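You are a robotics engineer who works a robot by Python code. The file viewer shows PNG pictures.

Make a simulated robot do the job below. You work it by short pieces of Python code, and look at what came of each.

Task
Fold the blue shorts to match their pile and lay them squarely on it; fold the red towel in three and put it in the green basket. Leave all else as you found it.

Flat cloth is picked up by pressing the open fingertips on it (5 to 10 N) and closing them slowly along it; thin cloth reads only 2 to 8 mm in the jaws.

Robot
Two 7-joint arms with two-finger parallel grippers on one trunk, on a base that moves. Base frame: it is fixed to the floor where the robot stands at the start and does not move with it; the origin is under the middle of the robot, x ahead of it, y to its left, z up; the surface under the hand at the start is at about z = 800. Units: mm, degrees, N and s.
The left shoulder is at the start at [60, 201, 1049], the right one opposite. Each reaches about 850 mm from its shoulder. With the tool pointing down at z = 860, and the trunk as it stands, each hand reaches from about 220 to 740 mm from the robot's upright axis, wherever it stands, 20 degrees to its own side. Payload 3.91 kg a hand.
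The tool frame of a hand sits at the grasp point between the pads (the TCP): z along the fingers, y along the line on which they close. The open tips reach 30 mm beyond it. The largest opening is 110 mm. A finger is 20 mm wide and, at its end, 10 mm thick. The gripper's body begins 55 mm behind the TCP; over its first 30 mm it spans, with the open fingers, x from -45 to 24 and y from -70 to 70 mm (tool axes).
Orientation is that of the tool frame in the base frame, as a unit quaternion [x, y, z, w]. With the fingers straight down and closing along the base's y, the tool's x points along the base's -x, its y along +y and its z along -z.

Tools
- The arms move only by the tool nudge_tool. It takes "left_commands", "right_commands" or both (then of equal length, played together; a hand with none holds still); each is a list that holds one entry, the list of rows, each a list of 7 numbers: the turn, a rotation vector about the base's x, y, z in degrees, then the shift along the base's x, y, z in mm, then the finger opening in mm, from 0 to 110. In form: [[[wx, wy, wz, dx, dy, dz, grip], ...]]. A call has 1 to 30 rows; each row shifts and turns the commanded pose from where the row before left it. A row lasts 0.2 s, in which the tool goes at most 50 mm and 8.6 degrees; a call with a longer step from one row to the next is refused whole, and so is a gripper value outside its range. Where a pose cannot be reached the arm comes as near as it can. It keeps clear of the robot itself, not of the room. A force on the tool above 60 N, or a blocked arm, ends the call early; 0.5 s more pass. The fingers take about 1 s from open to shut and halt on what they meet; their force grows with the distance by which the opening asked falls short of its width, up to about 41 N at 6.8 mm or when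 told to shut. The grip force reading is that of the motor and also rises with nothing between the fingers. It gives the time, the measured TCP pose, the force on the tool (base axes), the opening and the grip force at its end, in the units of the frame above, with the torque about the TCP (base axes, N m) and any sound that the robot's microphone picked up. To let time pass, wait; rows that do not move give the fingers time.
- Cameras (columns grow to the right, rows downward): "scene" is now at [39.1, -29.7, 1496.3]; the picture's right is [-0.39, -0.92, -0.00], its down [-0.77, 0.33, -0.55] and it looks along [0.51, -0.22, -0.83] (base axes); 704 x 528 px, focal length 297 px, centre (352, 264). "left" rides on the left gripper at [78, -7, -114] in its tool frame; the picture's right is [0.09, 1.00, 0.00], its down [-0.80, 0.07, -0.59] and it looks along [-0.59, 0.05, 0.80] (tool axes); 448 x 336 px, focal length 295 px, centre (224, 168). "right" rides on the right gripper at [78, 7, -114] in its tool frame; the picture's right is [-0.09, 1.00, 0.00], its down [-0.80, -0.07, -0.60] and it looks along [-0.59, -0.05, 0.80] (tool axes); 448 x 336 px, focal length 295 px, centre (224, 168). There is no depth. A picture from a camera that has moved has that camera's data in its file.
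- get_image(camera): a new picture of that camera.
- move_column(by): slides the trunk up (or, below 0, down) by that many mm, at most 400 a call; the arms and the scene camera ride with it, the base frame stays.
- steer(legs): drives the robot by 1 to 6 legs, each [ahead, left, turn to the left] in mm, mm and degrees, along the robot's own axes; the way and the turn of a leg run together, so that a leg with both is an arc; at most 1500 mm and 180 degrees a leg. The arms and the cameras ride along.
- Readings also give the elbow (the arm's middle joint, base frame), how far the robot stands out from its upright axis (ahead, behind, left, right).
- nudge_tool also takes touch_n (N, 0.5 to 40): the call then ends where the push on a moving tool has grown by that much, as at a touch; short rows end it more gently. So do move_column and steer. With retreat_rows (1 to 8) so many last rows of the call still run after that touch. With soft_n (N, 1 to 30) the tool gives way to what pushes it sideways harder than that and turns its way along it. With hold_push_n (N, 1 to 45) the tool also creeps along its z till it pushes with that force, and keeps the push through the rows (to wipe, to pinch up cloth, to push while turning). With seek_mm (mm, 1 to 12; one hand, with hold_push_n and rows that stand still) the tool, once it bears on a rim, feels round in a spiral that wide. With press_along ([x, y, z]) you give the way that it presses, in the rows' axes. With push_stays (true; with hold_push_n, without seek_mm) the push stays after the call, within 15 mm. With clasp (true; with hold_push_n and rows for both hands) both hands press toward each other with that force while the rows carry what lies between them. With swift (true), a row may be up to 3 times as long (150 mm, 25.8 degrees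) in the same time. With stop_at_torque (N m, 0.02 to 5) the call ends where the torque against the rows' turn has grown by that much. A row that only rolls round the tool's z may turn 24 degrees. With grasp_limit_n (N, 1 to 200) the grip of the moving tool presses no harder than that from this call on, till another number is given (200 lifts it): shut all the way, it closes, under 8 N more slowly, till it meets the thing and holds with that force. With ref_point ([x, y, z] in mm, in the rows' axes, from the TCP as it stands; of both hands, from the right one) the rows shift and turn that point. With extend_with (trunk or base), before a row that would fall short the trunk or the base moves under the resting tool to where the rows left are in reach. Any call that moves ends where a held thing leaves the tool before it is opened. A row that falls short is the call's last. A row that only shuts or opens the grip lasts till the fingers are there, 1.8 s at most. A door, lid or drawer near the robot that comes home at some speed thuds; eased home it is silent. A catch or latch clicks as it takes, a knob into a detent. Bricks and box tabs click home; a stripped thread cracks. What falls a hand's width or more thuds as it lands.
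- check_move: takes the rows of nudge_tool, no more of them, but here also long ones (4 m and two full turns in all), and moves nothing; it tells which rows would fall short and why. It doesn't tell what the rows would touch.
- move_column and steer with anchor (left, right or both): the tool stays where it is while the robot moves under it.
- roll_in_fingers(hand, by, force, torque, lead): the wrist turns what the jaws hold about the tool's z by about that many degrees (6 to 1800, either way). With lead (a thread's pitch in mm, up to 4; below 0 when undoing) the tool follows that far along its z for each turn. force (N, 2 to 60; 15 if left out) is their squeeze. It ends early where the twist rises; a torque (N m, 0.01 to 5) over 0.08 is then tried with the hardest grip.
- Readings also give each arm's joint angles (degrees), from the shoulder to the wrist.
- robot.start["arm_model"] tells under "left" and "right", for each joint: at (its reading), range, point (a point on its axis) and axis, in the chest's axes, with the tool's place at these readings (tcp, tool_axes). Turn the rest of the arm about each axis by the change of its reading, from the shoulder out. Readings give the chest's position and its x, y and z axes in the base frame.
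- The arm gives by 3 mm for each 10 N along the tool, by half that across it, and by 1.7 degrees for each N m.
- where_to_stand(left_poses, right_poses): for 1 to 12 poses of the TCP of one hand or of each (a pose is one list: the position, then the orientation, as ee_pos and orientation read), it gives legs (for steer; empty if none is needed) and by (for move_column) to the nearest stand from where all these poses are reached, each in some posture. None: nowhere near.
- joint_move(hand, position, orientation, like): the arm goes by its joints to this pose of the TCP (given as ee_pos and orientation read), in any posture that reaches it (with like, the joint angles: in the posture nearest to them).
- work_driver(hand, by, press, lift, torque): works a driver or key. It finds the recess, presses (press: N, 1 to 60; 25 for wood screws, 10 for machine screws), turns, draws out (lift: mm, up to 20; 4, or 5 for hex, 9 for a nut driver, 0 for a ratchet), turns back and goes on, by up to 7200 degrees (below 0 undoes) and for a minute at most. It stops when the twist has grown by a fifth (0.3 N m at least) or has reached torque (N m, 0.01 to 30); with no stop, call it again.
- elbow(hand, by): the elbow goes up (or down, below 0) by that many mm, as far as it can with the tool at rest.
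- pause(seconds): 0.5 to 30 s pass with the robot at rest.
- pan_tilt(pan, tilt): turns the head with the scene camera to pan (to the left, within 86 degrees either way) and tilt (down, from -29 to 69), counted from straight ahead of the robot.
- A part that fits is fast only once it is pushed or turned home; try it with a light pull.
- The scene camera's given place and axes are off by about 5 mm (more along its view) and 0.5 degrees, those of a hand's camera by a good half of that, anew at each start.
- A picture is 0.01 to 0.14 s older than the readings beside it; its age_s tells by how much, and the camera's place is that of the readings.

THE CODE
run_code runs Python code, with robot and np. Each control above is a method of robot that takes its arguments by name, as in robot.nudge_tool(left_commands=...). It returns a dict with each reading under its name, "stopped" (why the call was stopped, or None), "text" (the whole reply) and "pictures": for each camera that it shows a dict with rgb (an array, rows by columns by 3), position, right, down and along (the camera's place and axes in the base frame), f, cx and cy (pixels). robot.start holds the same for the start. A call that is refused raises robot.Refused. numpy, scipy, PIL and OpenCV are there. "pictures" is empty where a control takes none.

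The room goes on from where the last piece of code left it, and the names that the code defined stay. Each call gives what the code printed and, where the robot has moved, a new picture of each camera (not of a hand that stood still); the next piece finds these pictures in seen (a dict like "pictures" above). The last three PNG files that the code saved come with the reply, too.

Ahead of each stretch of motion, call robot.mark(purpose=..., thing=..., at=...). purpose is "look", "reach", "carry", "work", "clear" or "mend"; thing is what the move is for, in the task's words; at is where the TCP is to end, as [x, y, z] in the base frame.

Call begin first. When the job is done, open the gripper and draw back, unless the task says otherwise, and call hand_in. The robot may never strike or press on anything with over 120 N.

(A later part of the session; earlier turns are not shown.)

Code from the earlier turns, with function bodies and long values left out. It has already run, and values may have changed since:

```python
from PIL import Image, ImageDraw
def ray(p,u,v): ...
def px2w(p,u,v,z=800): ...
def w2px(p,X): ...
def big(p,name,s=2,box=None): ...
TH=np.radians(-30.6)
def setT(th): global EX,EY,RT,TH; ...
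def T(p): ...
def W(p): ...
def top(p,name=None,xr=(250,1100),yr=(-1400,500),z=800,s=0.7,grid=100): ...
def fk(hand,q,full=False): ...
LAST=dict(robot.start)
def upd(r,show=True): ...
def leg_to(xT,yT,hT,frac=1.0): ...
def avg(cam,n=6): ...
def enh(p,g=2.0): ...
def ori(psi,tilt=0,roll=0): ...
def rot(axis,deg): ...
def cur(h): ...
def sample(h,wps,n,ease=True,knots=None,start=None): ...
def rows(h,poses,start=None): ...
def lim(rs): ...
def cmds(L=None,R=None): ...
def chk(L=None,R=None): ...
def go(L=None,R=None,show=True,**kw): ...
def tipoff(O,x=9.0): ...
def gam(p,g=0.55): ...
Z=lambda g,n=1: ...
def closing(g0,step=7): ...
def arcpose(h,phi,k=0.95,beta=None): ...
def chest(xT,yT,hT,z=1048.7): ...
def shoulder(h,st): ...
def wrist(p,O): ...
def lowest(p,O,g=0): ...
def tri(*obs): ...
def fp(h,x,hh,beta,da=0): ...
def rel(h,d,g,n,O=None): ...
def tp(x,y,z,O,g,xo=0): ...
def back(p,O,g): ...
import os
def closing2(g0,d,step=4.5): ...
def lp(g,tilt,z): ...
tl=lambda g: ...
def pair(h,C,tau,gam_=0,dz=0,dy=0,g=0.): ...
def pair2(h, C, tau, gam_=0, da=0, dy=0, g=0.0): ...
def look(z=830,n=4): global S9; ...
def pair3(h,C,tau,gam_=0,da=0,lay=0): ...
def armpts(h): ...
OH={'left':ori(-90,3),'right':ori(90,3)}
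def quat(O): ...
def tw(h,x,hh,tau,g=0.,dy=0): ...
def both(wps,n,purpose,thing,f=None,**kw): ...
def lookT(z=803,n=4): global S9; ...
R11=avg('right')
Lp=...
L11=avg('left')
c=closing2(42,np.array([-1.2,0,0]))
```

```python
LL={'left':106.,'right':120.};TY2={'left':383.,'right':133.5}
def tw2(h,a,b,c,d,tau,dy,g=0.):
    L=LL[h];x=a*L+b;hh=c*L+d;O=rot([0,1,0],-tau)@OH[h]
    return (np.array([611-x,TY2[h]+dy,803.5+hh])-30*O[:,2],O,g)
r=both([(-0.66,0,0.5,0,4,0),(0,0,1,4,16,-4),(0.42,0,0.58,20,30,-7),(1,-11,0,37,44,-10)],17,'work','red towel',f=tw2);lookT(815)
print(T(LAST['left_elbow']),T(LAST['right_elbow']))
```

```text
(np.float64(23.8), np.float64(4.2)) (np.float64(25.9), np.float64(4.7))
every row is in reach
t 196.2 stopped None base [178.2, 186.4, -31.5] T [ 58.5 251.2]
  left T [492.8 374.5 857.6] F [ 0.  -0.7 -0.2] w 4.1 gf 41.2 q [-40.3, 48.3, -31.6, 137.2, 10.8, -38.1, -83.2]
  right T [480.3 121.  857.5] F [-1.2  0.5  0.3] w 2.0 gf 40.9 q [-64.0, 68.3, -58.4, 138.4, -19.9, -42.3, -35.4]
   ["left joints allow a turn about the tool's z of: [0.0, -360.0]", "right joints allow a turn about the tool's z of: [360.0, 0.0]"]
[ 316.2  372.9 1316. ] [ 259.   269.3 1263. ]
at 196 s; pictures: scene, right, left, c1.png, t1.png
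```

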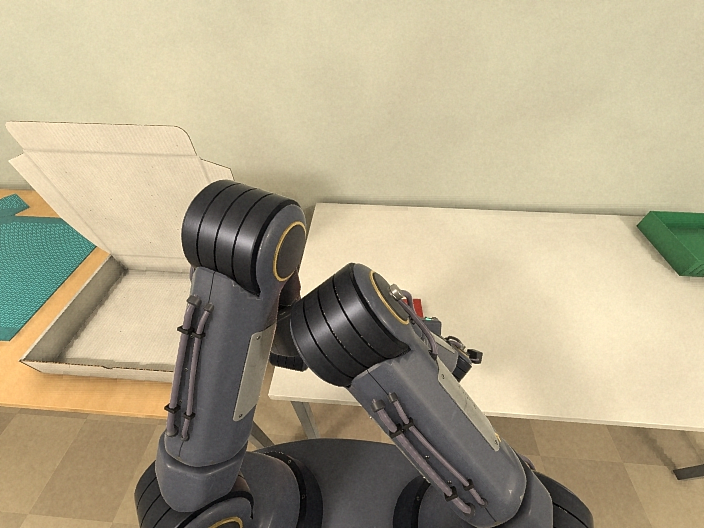

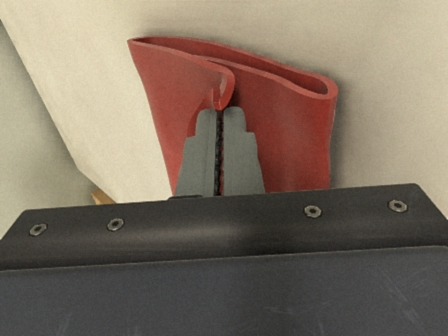

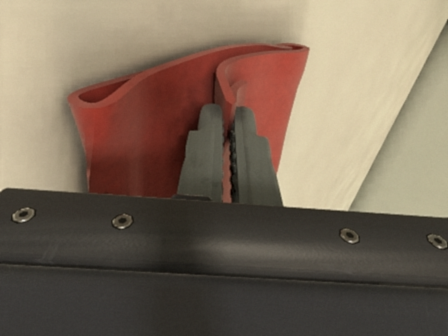

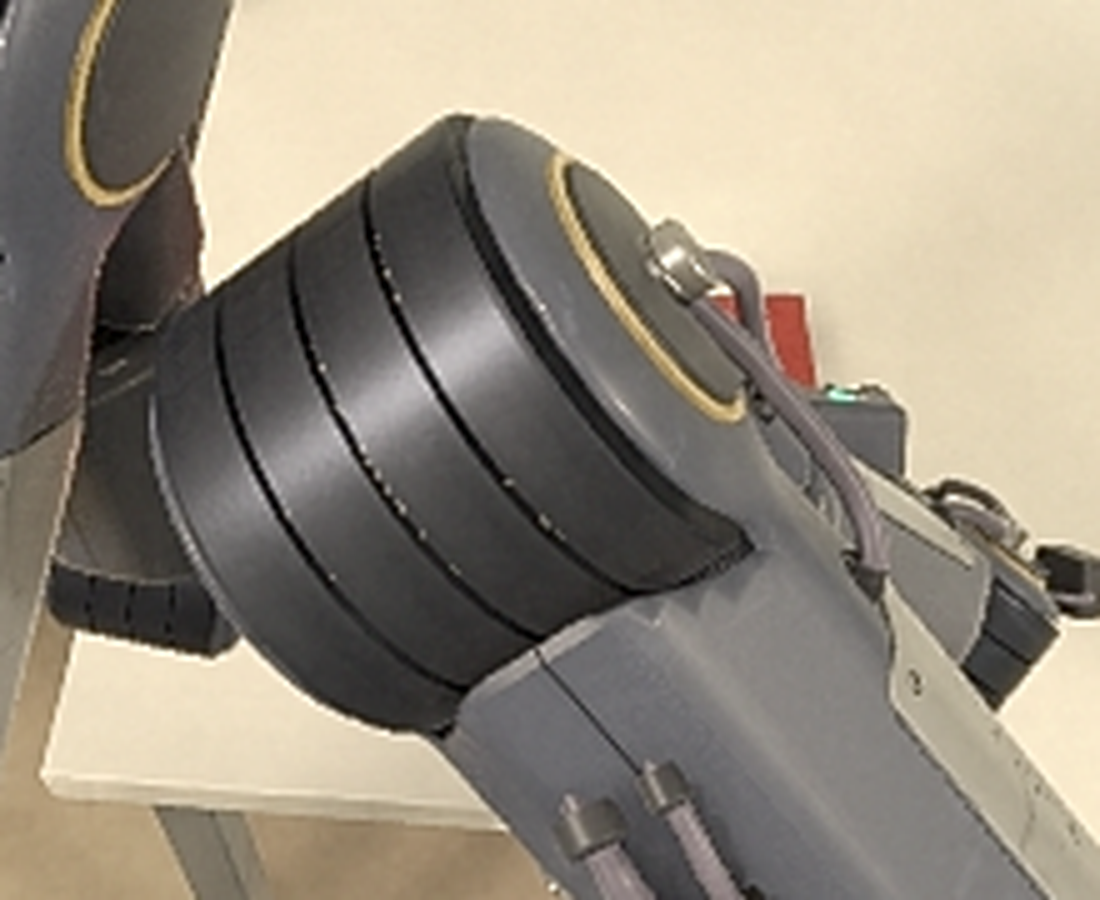

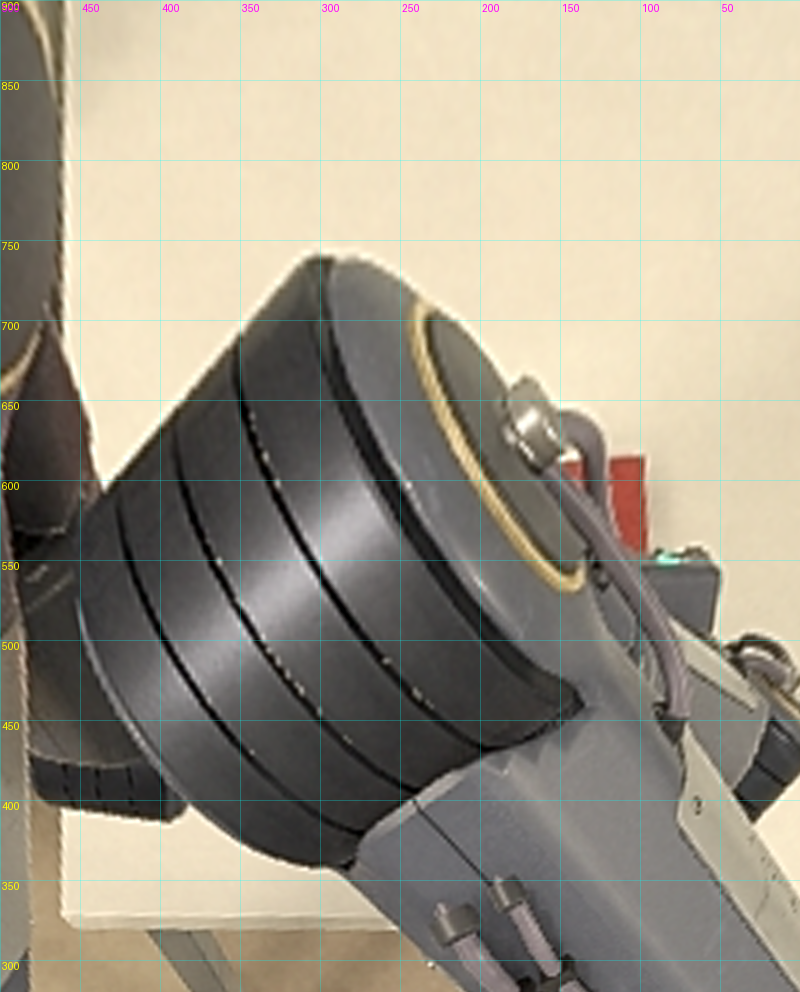

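```python
robot.mark(purpose='clear',thing='red towel',at=list(W([425,374,858])))
r=upd(robot.elbow(hand='right',by=90));print(T(LAST['right_elbow']))
r=go(Z(12),Z(12))
r=upd(robot.steer(legs=[[-70,0,0]]));print(r['text'].split('\n')[-3:])
L10=avg('left');R10=avg('right');I=Image.fromarray(np.vstack([gam(L10,0.7)['rgb'][:210],gam(R10,0.7)['rgb'][:210]]));I.resize((1120,1050),Image.LANCZOS).save('c2.png')
```

```text
t 197.2 stopped None base [178.2, 186.4, -31.5] T [ 58.5 251.2]
  left T [492.9 374.1 857.6] F [ 0.  -0.7 -0.2] w 4.1 gf 41.0 q [-40.3, 48.2, -31.6, 137.2, 10.8, -38.1, -83.2]
  right T [480.1 120.8 856.7] F [-1.3  1.   0.2] w 2.0 gf 40.2 q [-50.1, 53.7, -41.7, 138.4, -0.8, -38.5, -67.0]
[ 294.4  174.1 1308. ]
t 198.1 stopped None base [178.2, 186.4, -31.5] T [ 58.5 251.2]
  left T [492.8 374.4 858. ] F [-0.1 -0.5 -0.2] w 12.1 gf 0.1 q [-40.3, 48.1, -31.7, 137.2, 10.8, -37.9, -83.2]
  right T [480.3 121.2 857.3] F [-1.3 -0.   0.3] w 12.1 gf 0.1 q [-50.2, 53.7, -41.9, 138.4, -1.0, -38.3, -66.8]
   ["left joints allow a turn about the tool's z of: [50.0, -360.0]", "right joints allow a turn about the tool's z of: [360.0, -70.0]"]
t 199.6 stopped None base [123.1, 225.5, -32.2] T [ -8.8 256.8]
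  left T [422.5 375.9 858.1] F [ 0.  -0.2 -0.1] w 12.1 gf 0.0 q [-40.3, 48.1, -31.7, 137.3, 10.8, -38.0, -83.2]
  right T [410.1 122.8 857.4] F [-1.5  0.2  0.4] w 12.1 gf 0.0 q [-50.2, 53.7, -41.9, 138.4, -1.0, -38.3, -66.8]
['chest position: [123.1, 222.3, 1048.4]', 'chest axes: [[0.8506, -0.5258, -0.0014], [0.5258, 0.8506, -0.0001], [0.0012, -0.0006, 1.0]]', 'head pan, tilt: [5.0, 48.0]']
at 200 s; pictures: scene, right, left, c2.png
```

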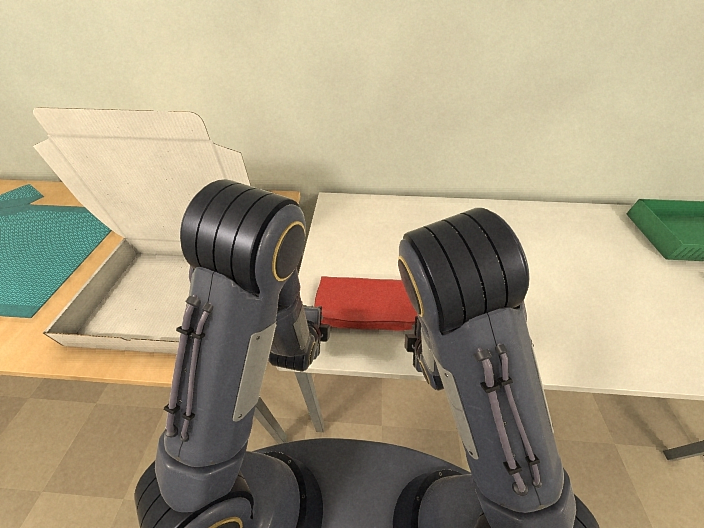

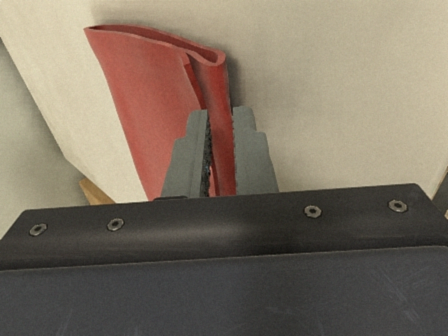

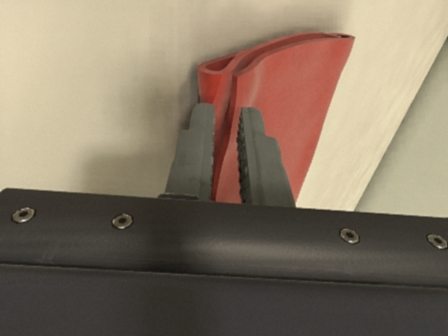

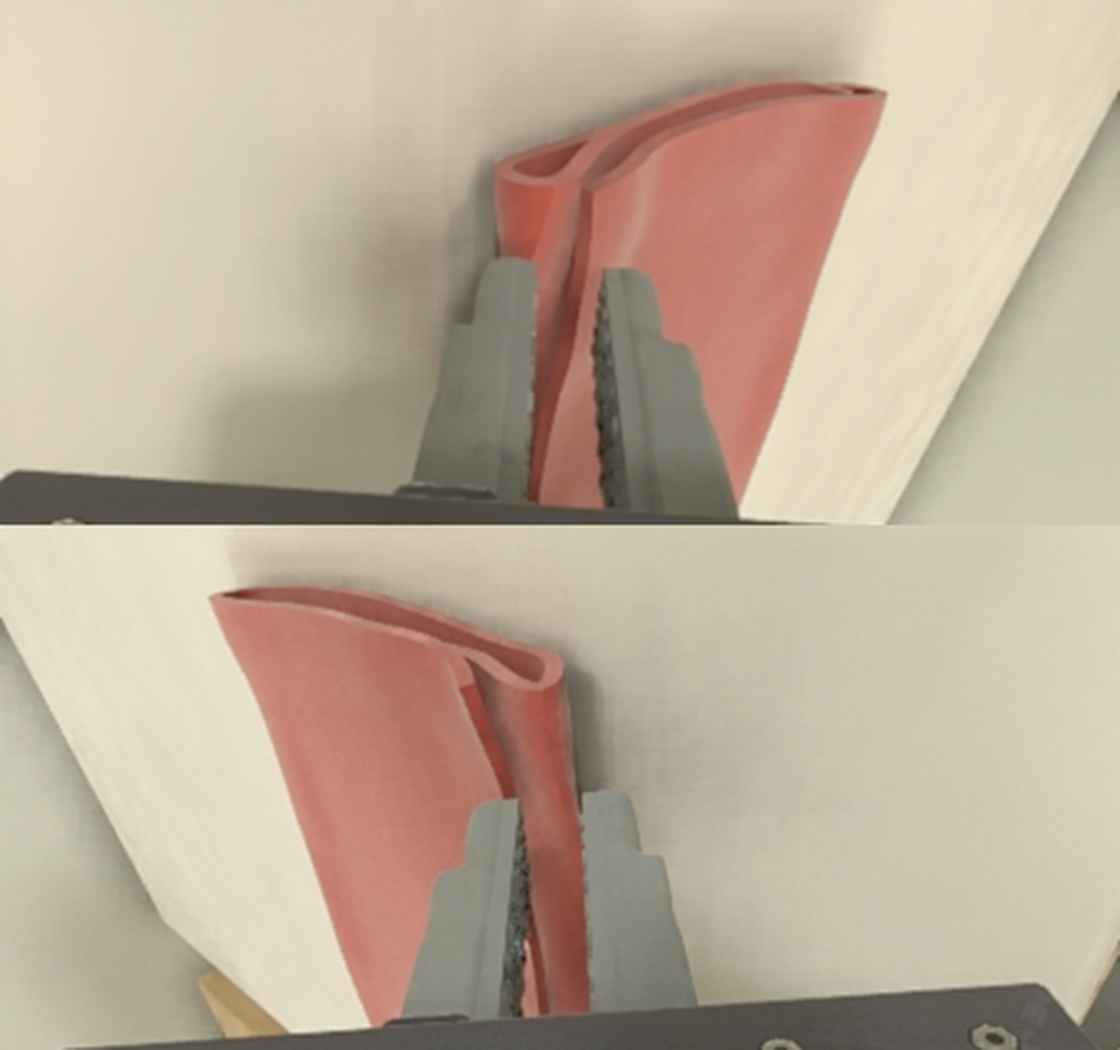

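```python
TY3={'left':362.,'right':135.}
def tw3(h,x,z,tau,g,dy=0):
    O=rot([0,1,0],-tau)@OH[h];return (np.array([x,TY3[h]+dy,z])-30*O[:,2],O,g)
r=both([(450,858,30,40),(470,850,8,62)],9,'reach','red towel',f=tw3);lookT(812,8)
print(T(LAST['left_elbow']),T(LAST['right_elbow']))
L10=avg('left');R10=avg('right')
top(gam(L10,0.7),'t2.png',xr=(400,640),yr=(260,430),s=3,z=812,grid=20);top(gam(R10,0.7),'t3.png',xr=(400,640),yr=(70,240),s=3,z=812,grid=20)
I=Image.new('RGB',(1020,720));I.paste(Image.open('t2.png'),(0,0));I.paste(Image.open('t3.png'),(510,0));os.remove('t2.png');os.remove('t3.png');I.save('c2.png')
```

```text
(np.float64(11.8), np.float64(5.0)) (np.float64(13.7), np.float64(5.0))
every row is in reach
t 202.2 stopped None base [123.0, 225.6, -32.2] T [ -9.  256.8]
  left T [465.7 363.2 879.6] F [-0.3 -0.2 -0.1] w 63.1 gf 0.1 q [-39.0, 44.7, -36.4, 106.5, 12.2, 30.8, -88.4]
  right T [465.3 133.  879.8] F [-0.5 -0.2 -0.2] w 60.9 gf 0.0 q [-29.3, 41.7, -22.2, 105.2, -7.1, 31.1, -73.9]
   ["left joints allow a turn about the tool's z of: [140.0, -300.0]", "right joints allow a turn about the tool's z of: [300.0, -140.0]"]
[ 238.6  392.1 1326. ] [ 243.4   63.8 1324. ]
at 202 s; pictures: scene, right, left, c1.png, t1.png, c2.png
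```

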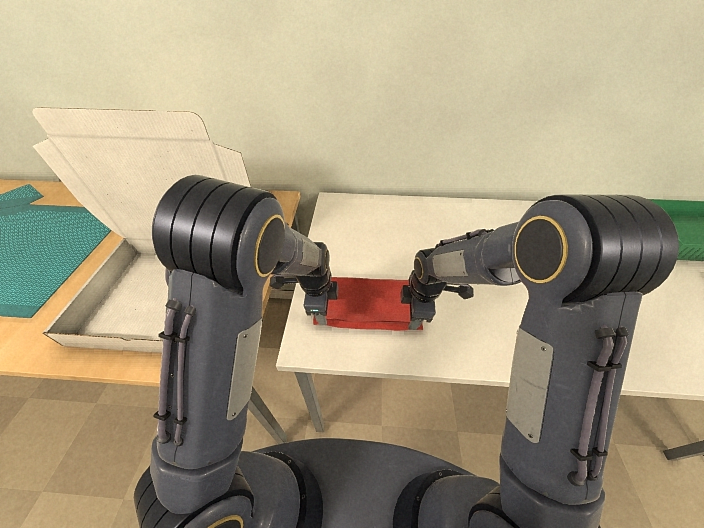

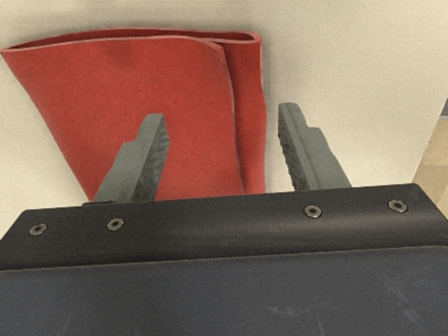

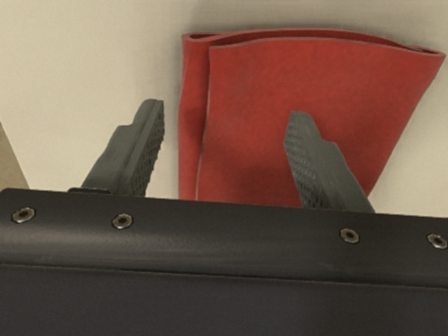

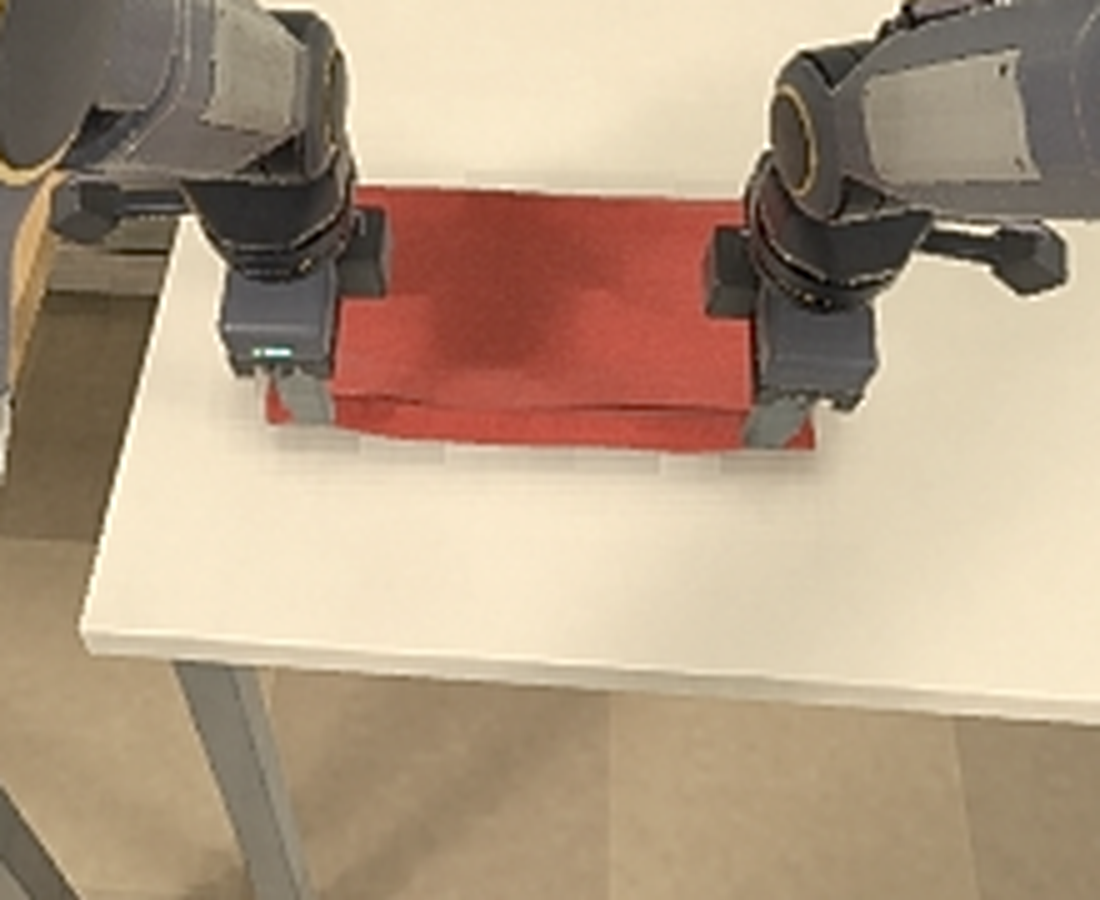

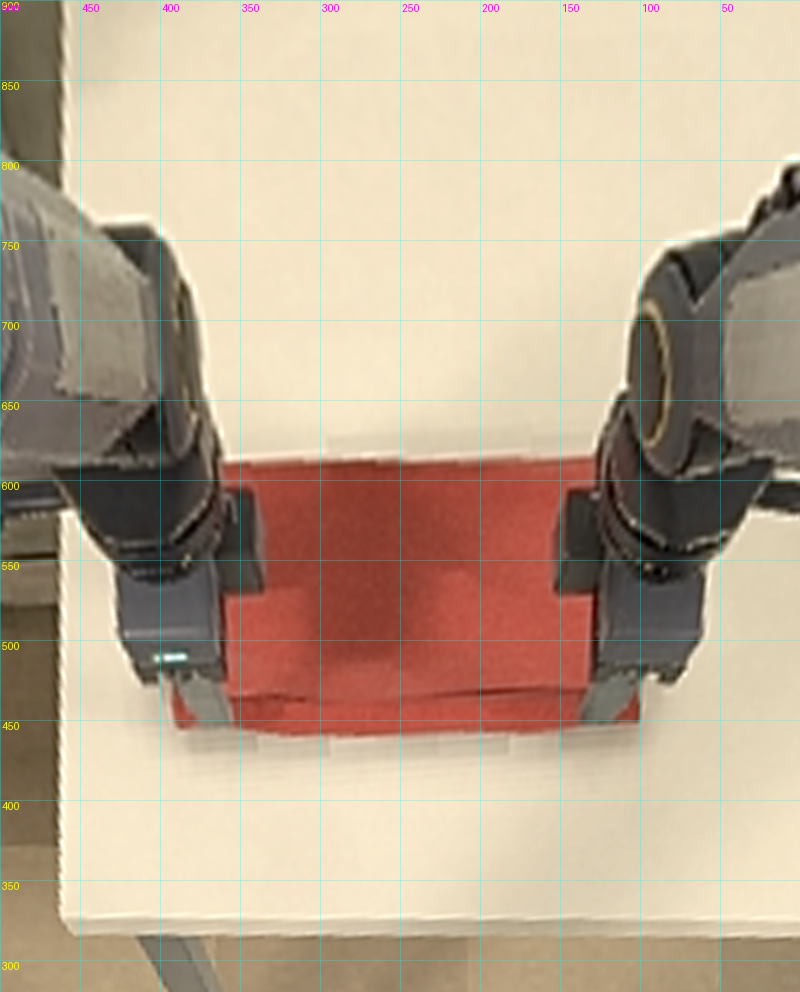

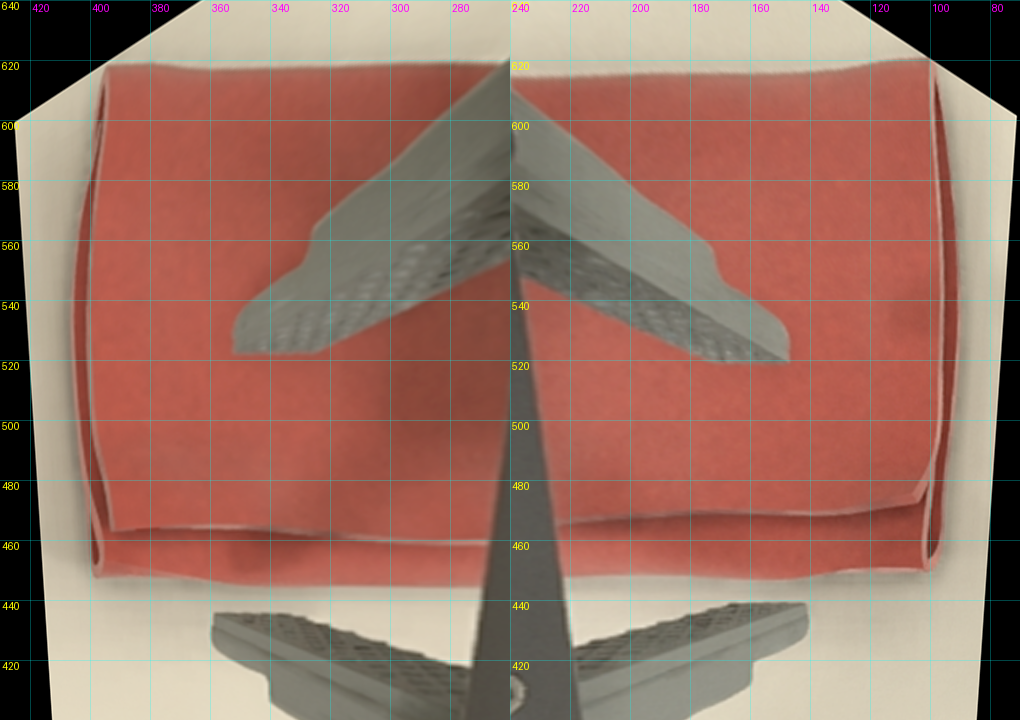

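```python
r=both([(471,813,7.3,68)],5,'reach','red towel',f=tw3,show=False)
robot.mark(purpose='work',thing='red towel',at=list(W([492,363,838])))
r=go(Z(68,5),Z(68,5),hold_push_n=7,press_along=[0,0,-1])
gs=list(np.arange(63,12,-5.0))
c=[[0,0,0]+[float(x) for x in W([2.1,0,0])]+[float(g)] for g in gs]+[[0,0,0]+[float(x) for x in W([0.5,0,0])]+[3.]]+Z(0)
r=go(c,c,hold_push_n=7,press_along=[0,0,-1])
L10=avg('left');R10=avg('right');I=Image.fromarray(np.vstack([gam(L10,0.7)['rgb'][:210],gam(R10,0.7)['rgb'][:210]]));I.resize((1120,1050),Image.LANCZOS).save('c2.png')
```

```text
(np.float64(9.0), np.float64(0.2)) (np.float64(9.0), np.float64(0.2))
every row is in reach
t 204.9 stopped None base [123.0, 225.6, -32.2] T [ -9.  256.8]
  left T [467.8 363.5 835.8] F [-0.9  0.3  7.3] w 68.2 gf 0.1 q [-33.7, 50.3, -32.2, 105.7, 13.4, 25.5, -89.8]
  right T [467.7 134.3 835.5] F [-0.4 -1.1  7.1] w 67.8 gf 0.1 q [-25.9, 48.1, -20.5, 104.1, -6.8, 26.3, -74.1]
   ["left joints allow a turn about the tool's z of: [140.0, -300.0]", "right joints allow a turn about the tool's z of: [300.0, -140.0]"]
t 208.1 stopped None base [123.0, 225.5, -32.2] T [ -8.9 256.7]
  left T [491.6 362.2 839.9] F [-1.6 -2.1 11.6] w 10.2 gf 37.9 q [-31.8, 51.6, -31.6, 100.3, 12.9, 29.1, -89.6]
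  right T [491.2 134.  838.1] F [-2.7 -0.2  9.1] w 10.0 gf 39.6 q [-24.2, 49.6, -19.5, 99.1, -7.0, 28.9, -75.0]
   ["left joints allow a turn about the tool's z of: [140.0, -300.0]", "right joints allow a turn about the tool's z of: [300.0, -140.0]"]
at 208 s; pictures: scene, right, left, c2.png
```

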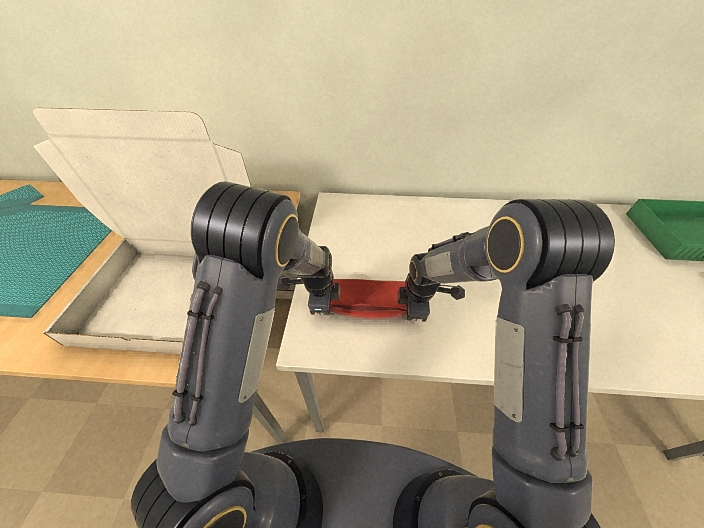

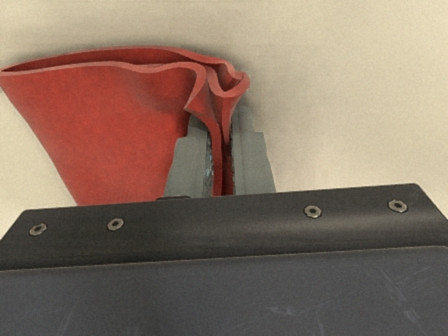

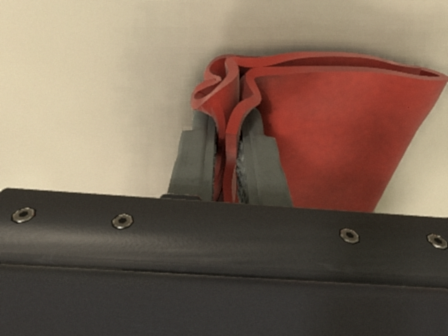

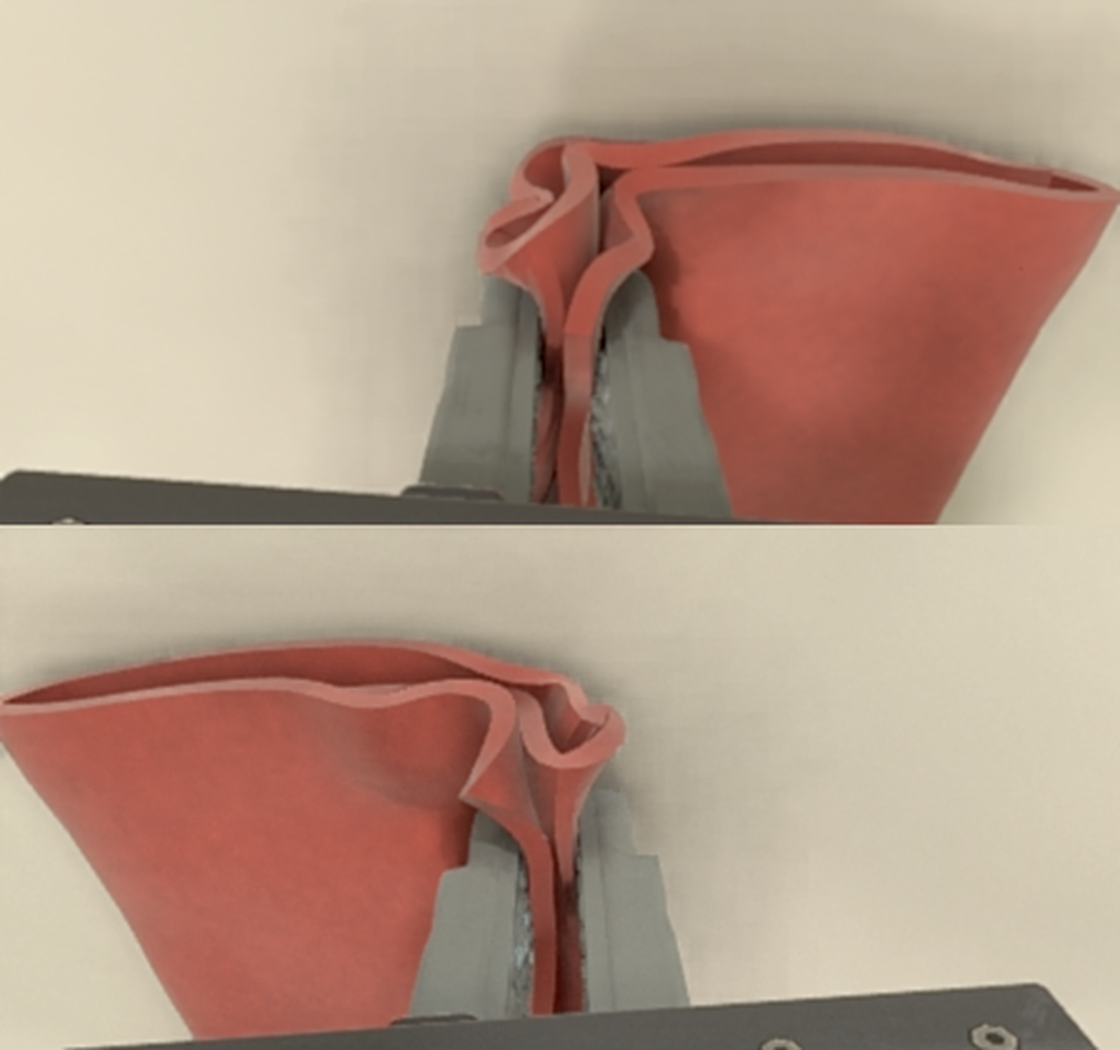

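```python
pl,Ol=cur('left');pr,Or=cur('right');gl=pl+30*Ol[:,2];gr=pr+30*Or[:,2];HALF=(gl[1]-gr[1])/2+1;print(gl,gr,HALF)
st=T(list(LAST['robot x, y, heading'][:2])+[0]);hd=LAST['robot x, y, heading'][2]-np.degrees(TH);print(st,hd)
def tw4(h,x,y,z,tau,yaw=0,g=0.): return pair(h,[x,y,z],tau,yaw,0,0,g)
e=st+rot([0,0,1],hd)@np.array([770,-125,1015])
r=both([(505,247,860,10,0),(570,225,960,24,-0.5),(e[0],e[1],1015,45,hd)],16,'carry','red towel',f=tw4)
S9=avg('scene',3);big(gam(S9,0.8),'c1.png',s=5,box=(300,140,520,320))
```

```text
[495.5 360.5 810.2] [495.2 135.5 808.4] 113.50616343351312
[ -8.9 256.7   0. ] -1.5999999999999979
(np.float64(32.3), np.float64(3.5)) (np.float64(32.2), np.float64(3.5))
every row is in reach
t 211.9 stopped None base [123.0, 225.6, -32.2] T [ -9.  256.8]
  left T [ 738.5  226.  1031.3] F [-0.4 -2.1 -0.5] w 9.2 gf 33.4 q [-38.6, 66.5, -40.9, 49.2, 8.4, 34.0, -73.6]
  right T [ 733.6   -5.9 1032.3] F [-1.5  1.2  0.2] w 9.2 gf 35.3 q [-5.6, 46.5, -12.1, 60.9, -6.6, 28.6, -93.7]
   ["left joints allow a turn about the tool's z of: [120.0, -270.0]", "right joints allow a turn about the tool's z of: [300.0, -100.0]"]
at 212 s; pictures: scene, right, left, c1.png
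```

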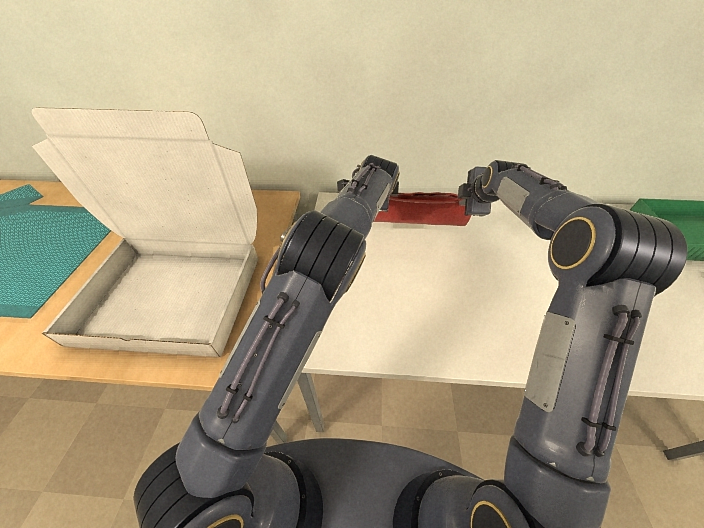

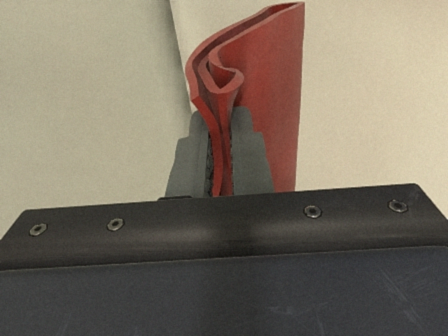

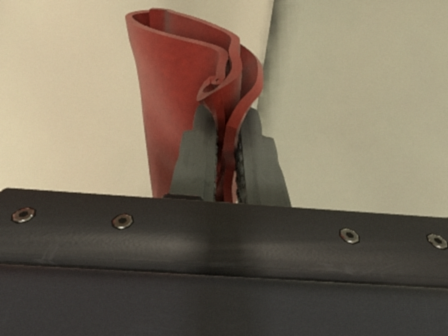

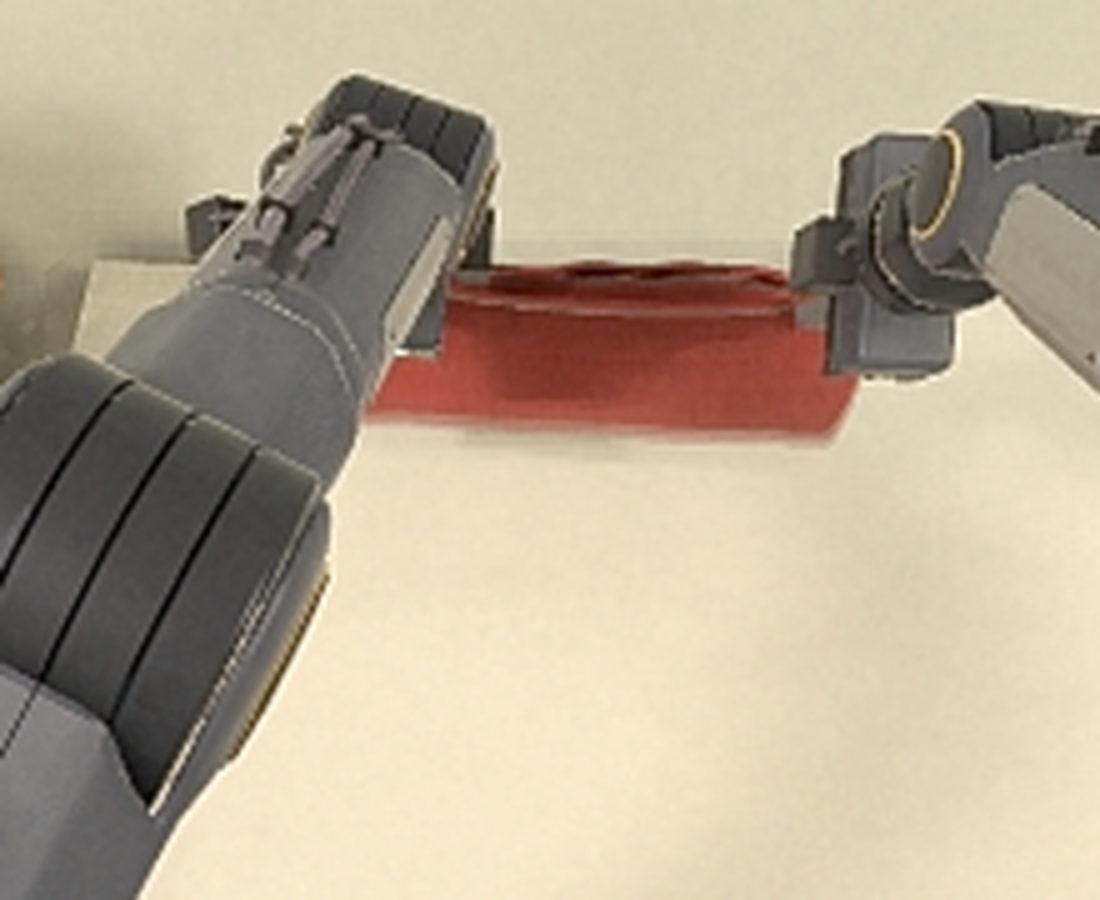

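```python
robot.mark(purpose='carry',thing='red towel',at=list(W([850,-787,1032])))
l=leg_to(98,-772,0);print(l)
r=upd(robot.steer(legs=[l]));print(r['text'].split('\n')[-3:])
S9=avg('scene',3);big(gam(S9,0.8),'c1.png',s=4,box=(290,140,560,440))
L10=avg('left',2);R10=avg('right',2)
```

```text
[121.3262176098052, -1027.2350765794754, 1.5999999999999959]
t 218.1 stopped None base [-297.8, -725.2, -29.7] T [ 112.8 -775.8]
  left T [ 860.6 -775.1 1031.4] F [-0.1 -1.8 -0.6] w 9.2 gf 33.5 q [-38.6, 66.5, -40.9, 49.1, 8.4, 34.1, -73.8]
  right T [  864.1 -1007.   1032.2] F [-1.3  1.3  0.2] w 9.2 gf 35.7 q [-5.6, 46.5, -12.1, 60.9, -6.5, 28.5, -93.6]
['chest position: [-295.8, -727.1, 1048.4]', 'chest axes: [[0.8699, -0.4932, -0.003], [0.4932, 0.8699, 0.0009], [0.0022, -0.0023, 1.0]]', 'head pan, tilt: [5.0, 48.0]']
at 219 s; pictures: scene, right, left, c1.png
```

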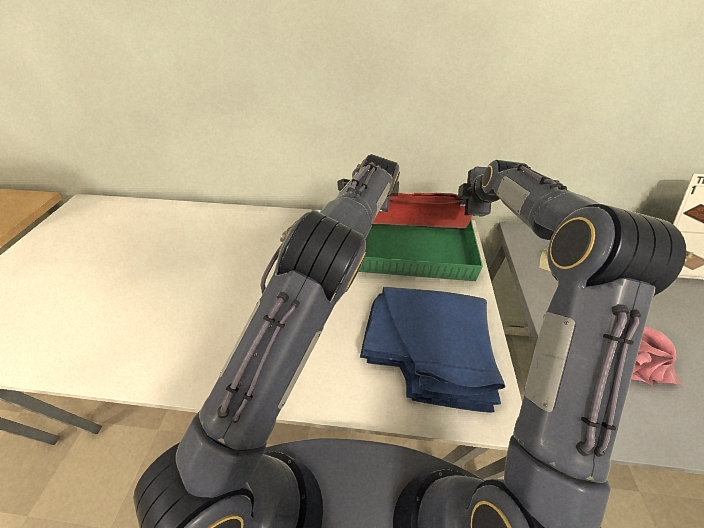

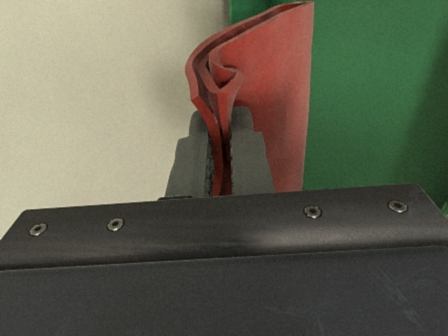

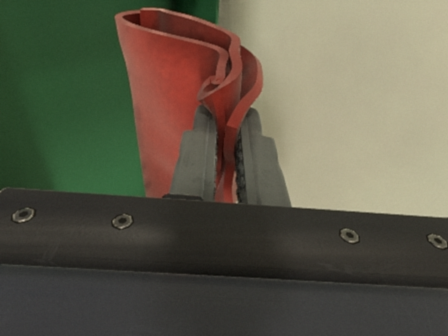

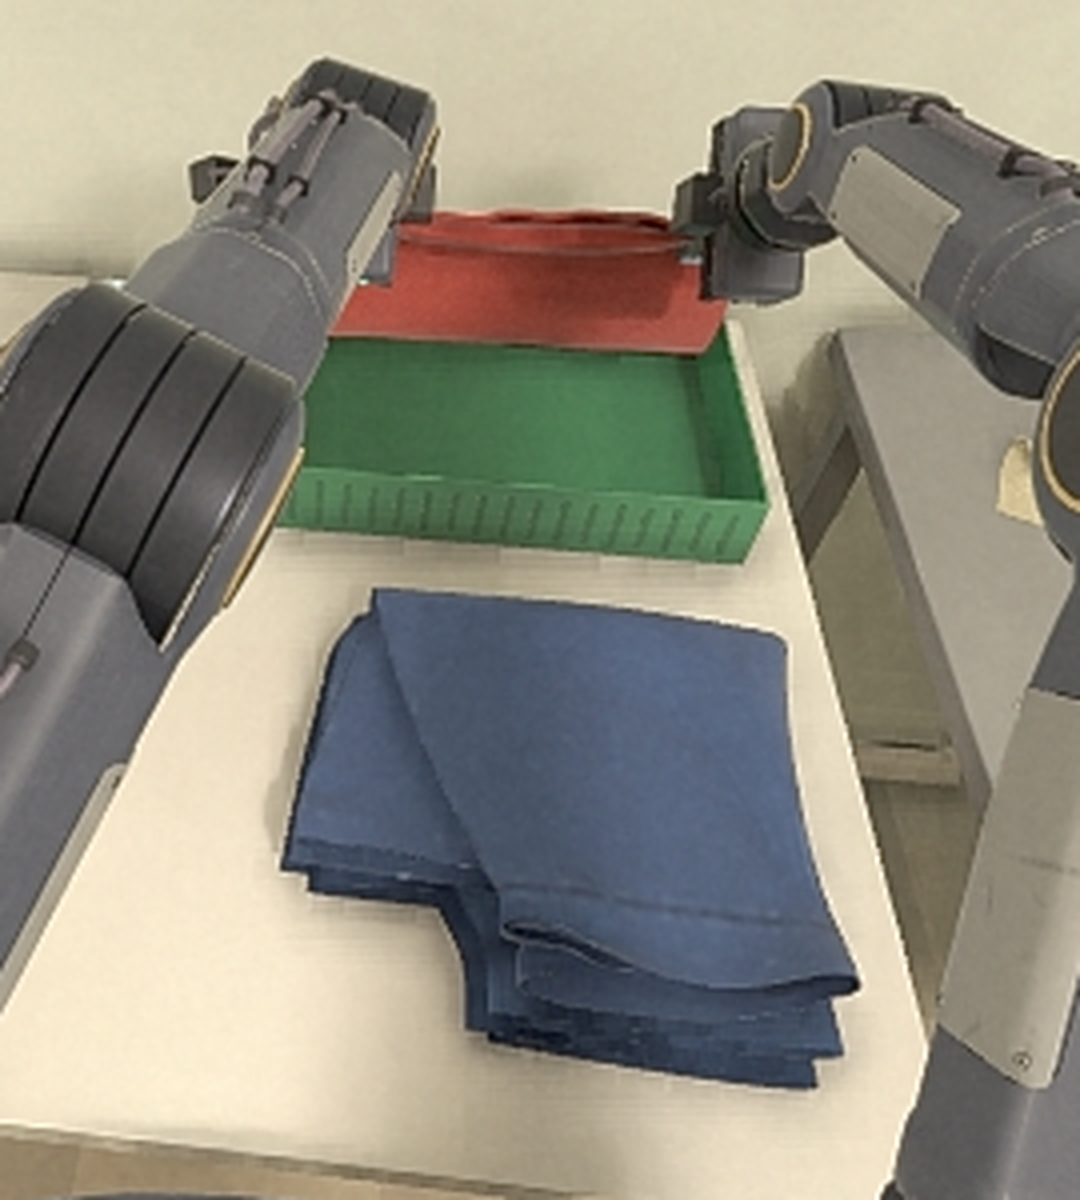

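```python
HALF=114.0
r=both([(948,-900,975,53),(958,-900,928,55),(938,-900,895,50),(895,-900,860,38),(858,-900,834,28)],17,'carry','red towel',f=tw4)
S9=avg('scene',3);big(gam(S9,0.8),'c1.png',s=6,box=(330,170,510,320))
L10=avg('left');R10=avg('right');I=Image.fromarray(np.vstack([gam(L10,0.7)['rgb'][:210],gam(R10,0.7)['rgb'][:210]]));I.resize((1120,1050),Image.LANCZOS).save('c2.png')
```

```text
(np.float64(20.2), np.float64(3.7)) (np.float64(20.0), np.float64(3.7))
every row is in reach
t 223.4 stopped None base [-297.8, -725.2, -29.6] T [ 112.8 -775.8]
  left T [ 843.3 -783.8  860.2] F [-0.2 -0.8 -0.2] w 9.2 gf 33.3 q [-29.8, 80.9, -33.9, 40.8, 10.6, 41.1, -74.2]
  right T [  843.1 -1014.8   861.6] F [-0.8  0.6  0. ] w 9.0 gf 35.0 q [0.8, 61.2, -10.7, 57.6, -7.6, 32.0, -93.0]
   ["left joints allow a turn about the tool's z of: [110.0, -260.0]", "right joints allow a turn about the tool's z of: [300.0, -100.0]"]
at 224 s; pictures: scene, right, left, c1.png, c2.png
```

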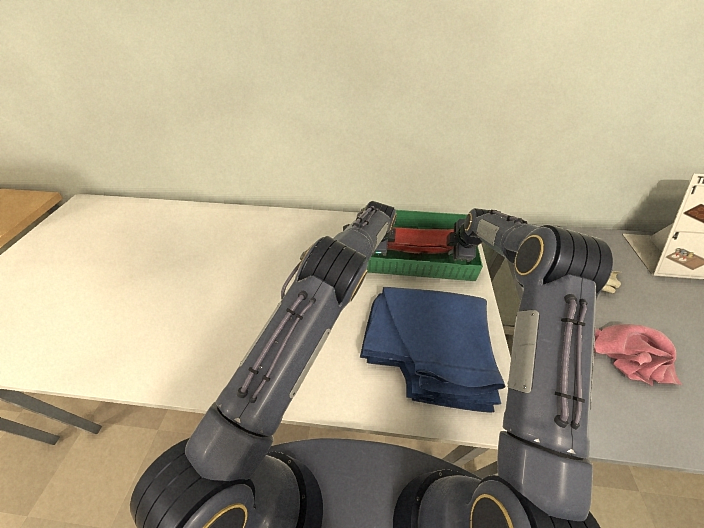

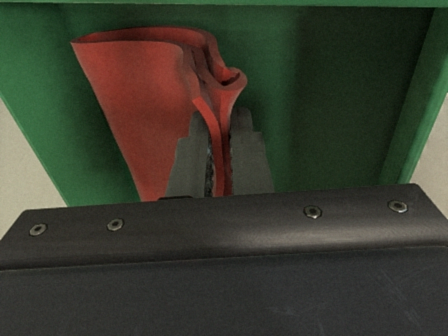

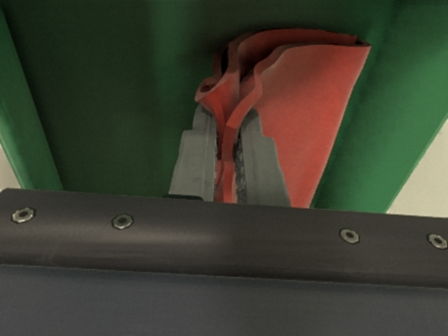

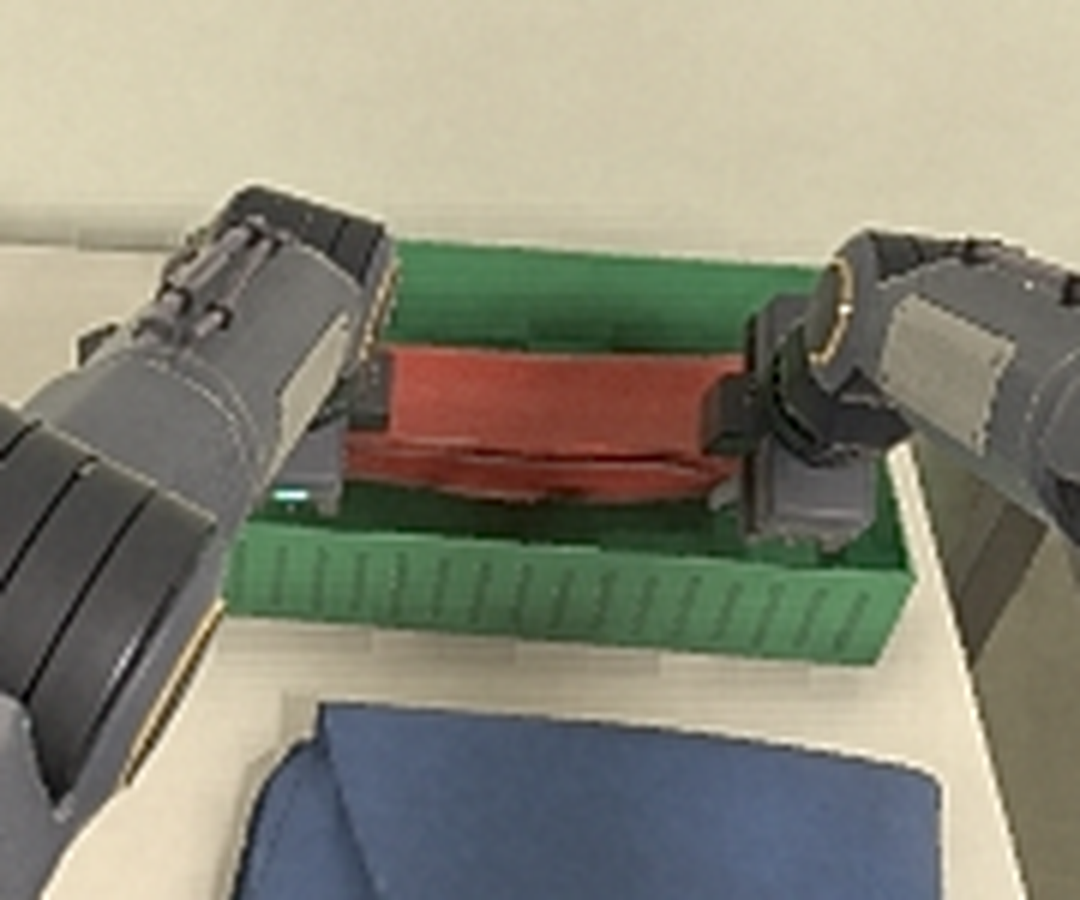

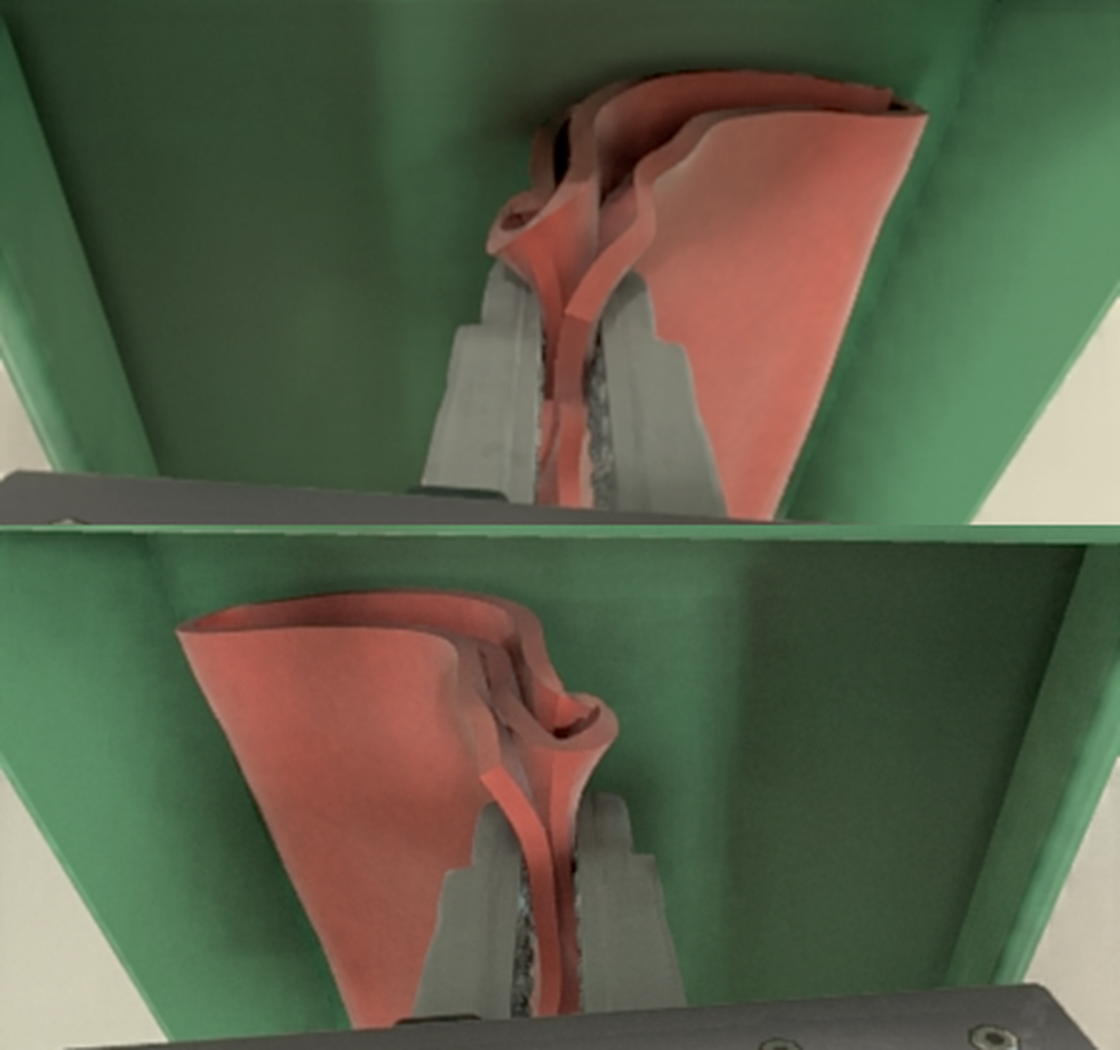

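```python
robot.mark(purpose='clear',thing='red towel',at=list(W([800,-785,950])))
seq=[(854,835,28,16),(849,837,28,26),(844,840,28,36),(841,845,28,38),(836,856,28,38),(830,874,28,38),(822,896,28,40),(814,918,28,42),(809,930,28,42)]
Lr=rows('left',[tw4('left',x,-900,z,t,0,g) for x,z,t,g in seq]);Rr=rows('right',[tw4('right',x,-900,z,t,0,g) for x,z,t,g in seq])
r=go(Lr,Rr)
S9=avg('scene',3);big(gam(S9,0.8),'c1.png',s=6,box=(330,170,510,320))
L10=avg('left');R10=avg('right');I=Image.fromarray(np.vstack([gam(L10,0.7)['rgb'][:210],gam(R10,0.7)['rgb'][:210]]));I.resize((1120,1050),Image.LANCZOS).save('c2.png')
```

```text
t 225.9 stopped None base [-297.8, -725.2, -29.6] T [ 112.8 -775.8]
  left T [ 794.2 -784.   957.2] F [-0.3 -0.2 -0.1] w 41.7 gf 0.0 q [-38.8, 65.3, -34.7, 57.7, 8.0, 41.7, -73.6]
  right T [  795.1 -1015.7   956.6] F [-1.  -0.3 -0.1] w 42.2 gf 0.0 q [-5.1, 45.4, -14.0, 70.8, -7.0, 35.4, -92.3]
   ["left joints allow a turn about the tool's z of: [120.0, -270.0]", "right joints allow a turn about the tool's z of: [300.0, -100.0]"]
at 226 s; pictures: scene, right, left, c1.png, c2.png
```

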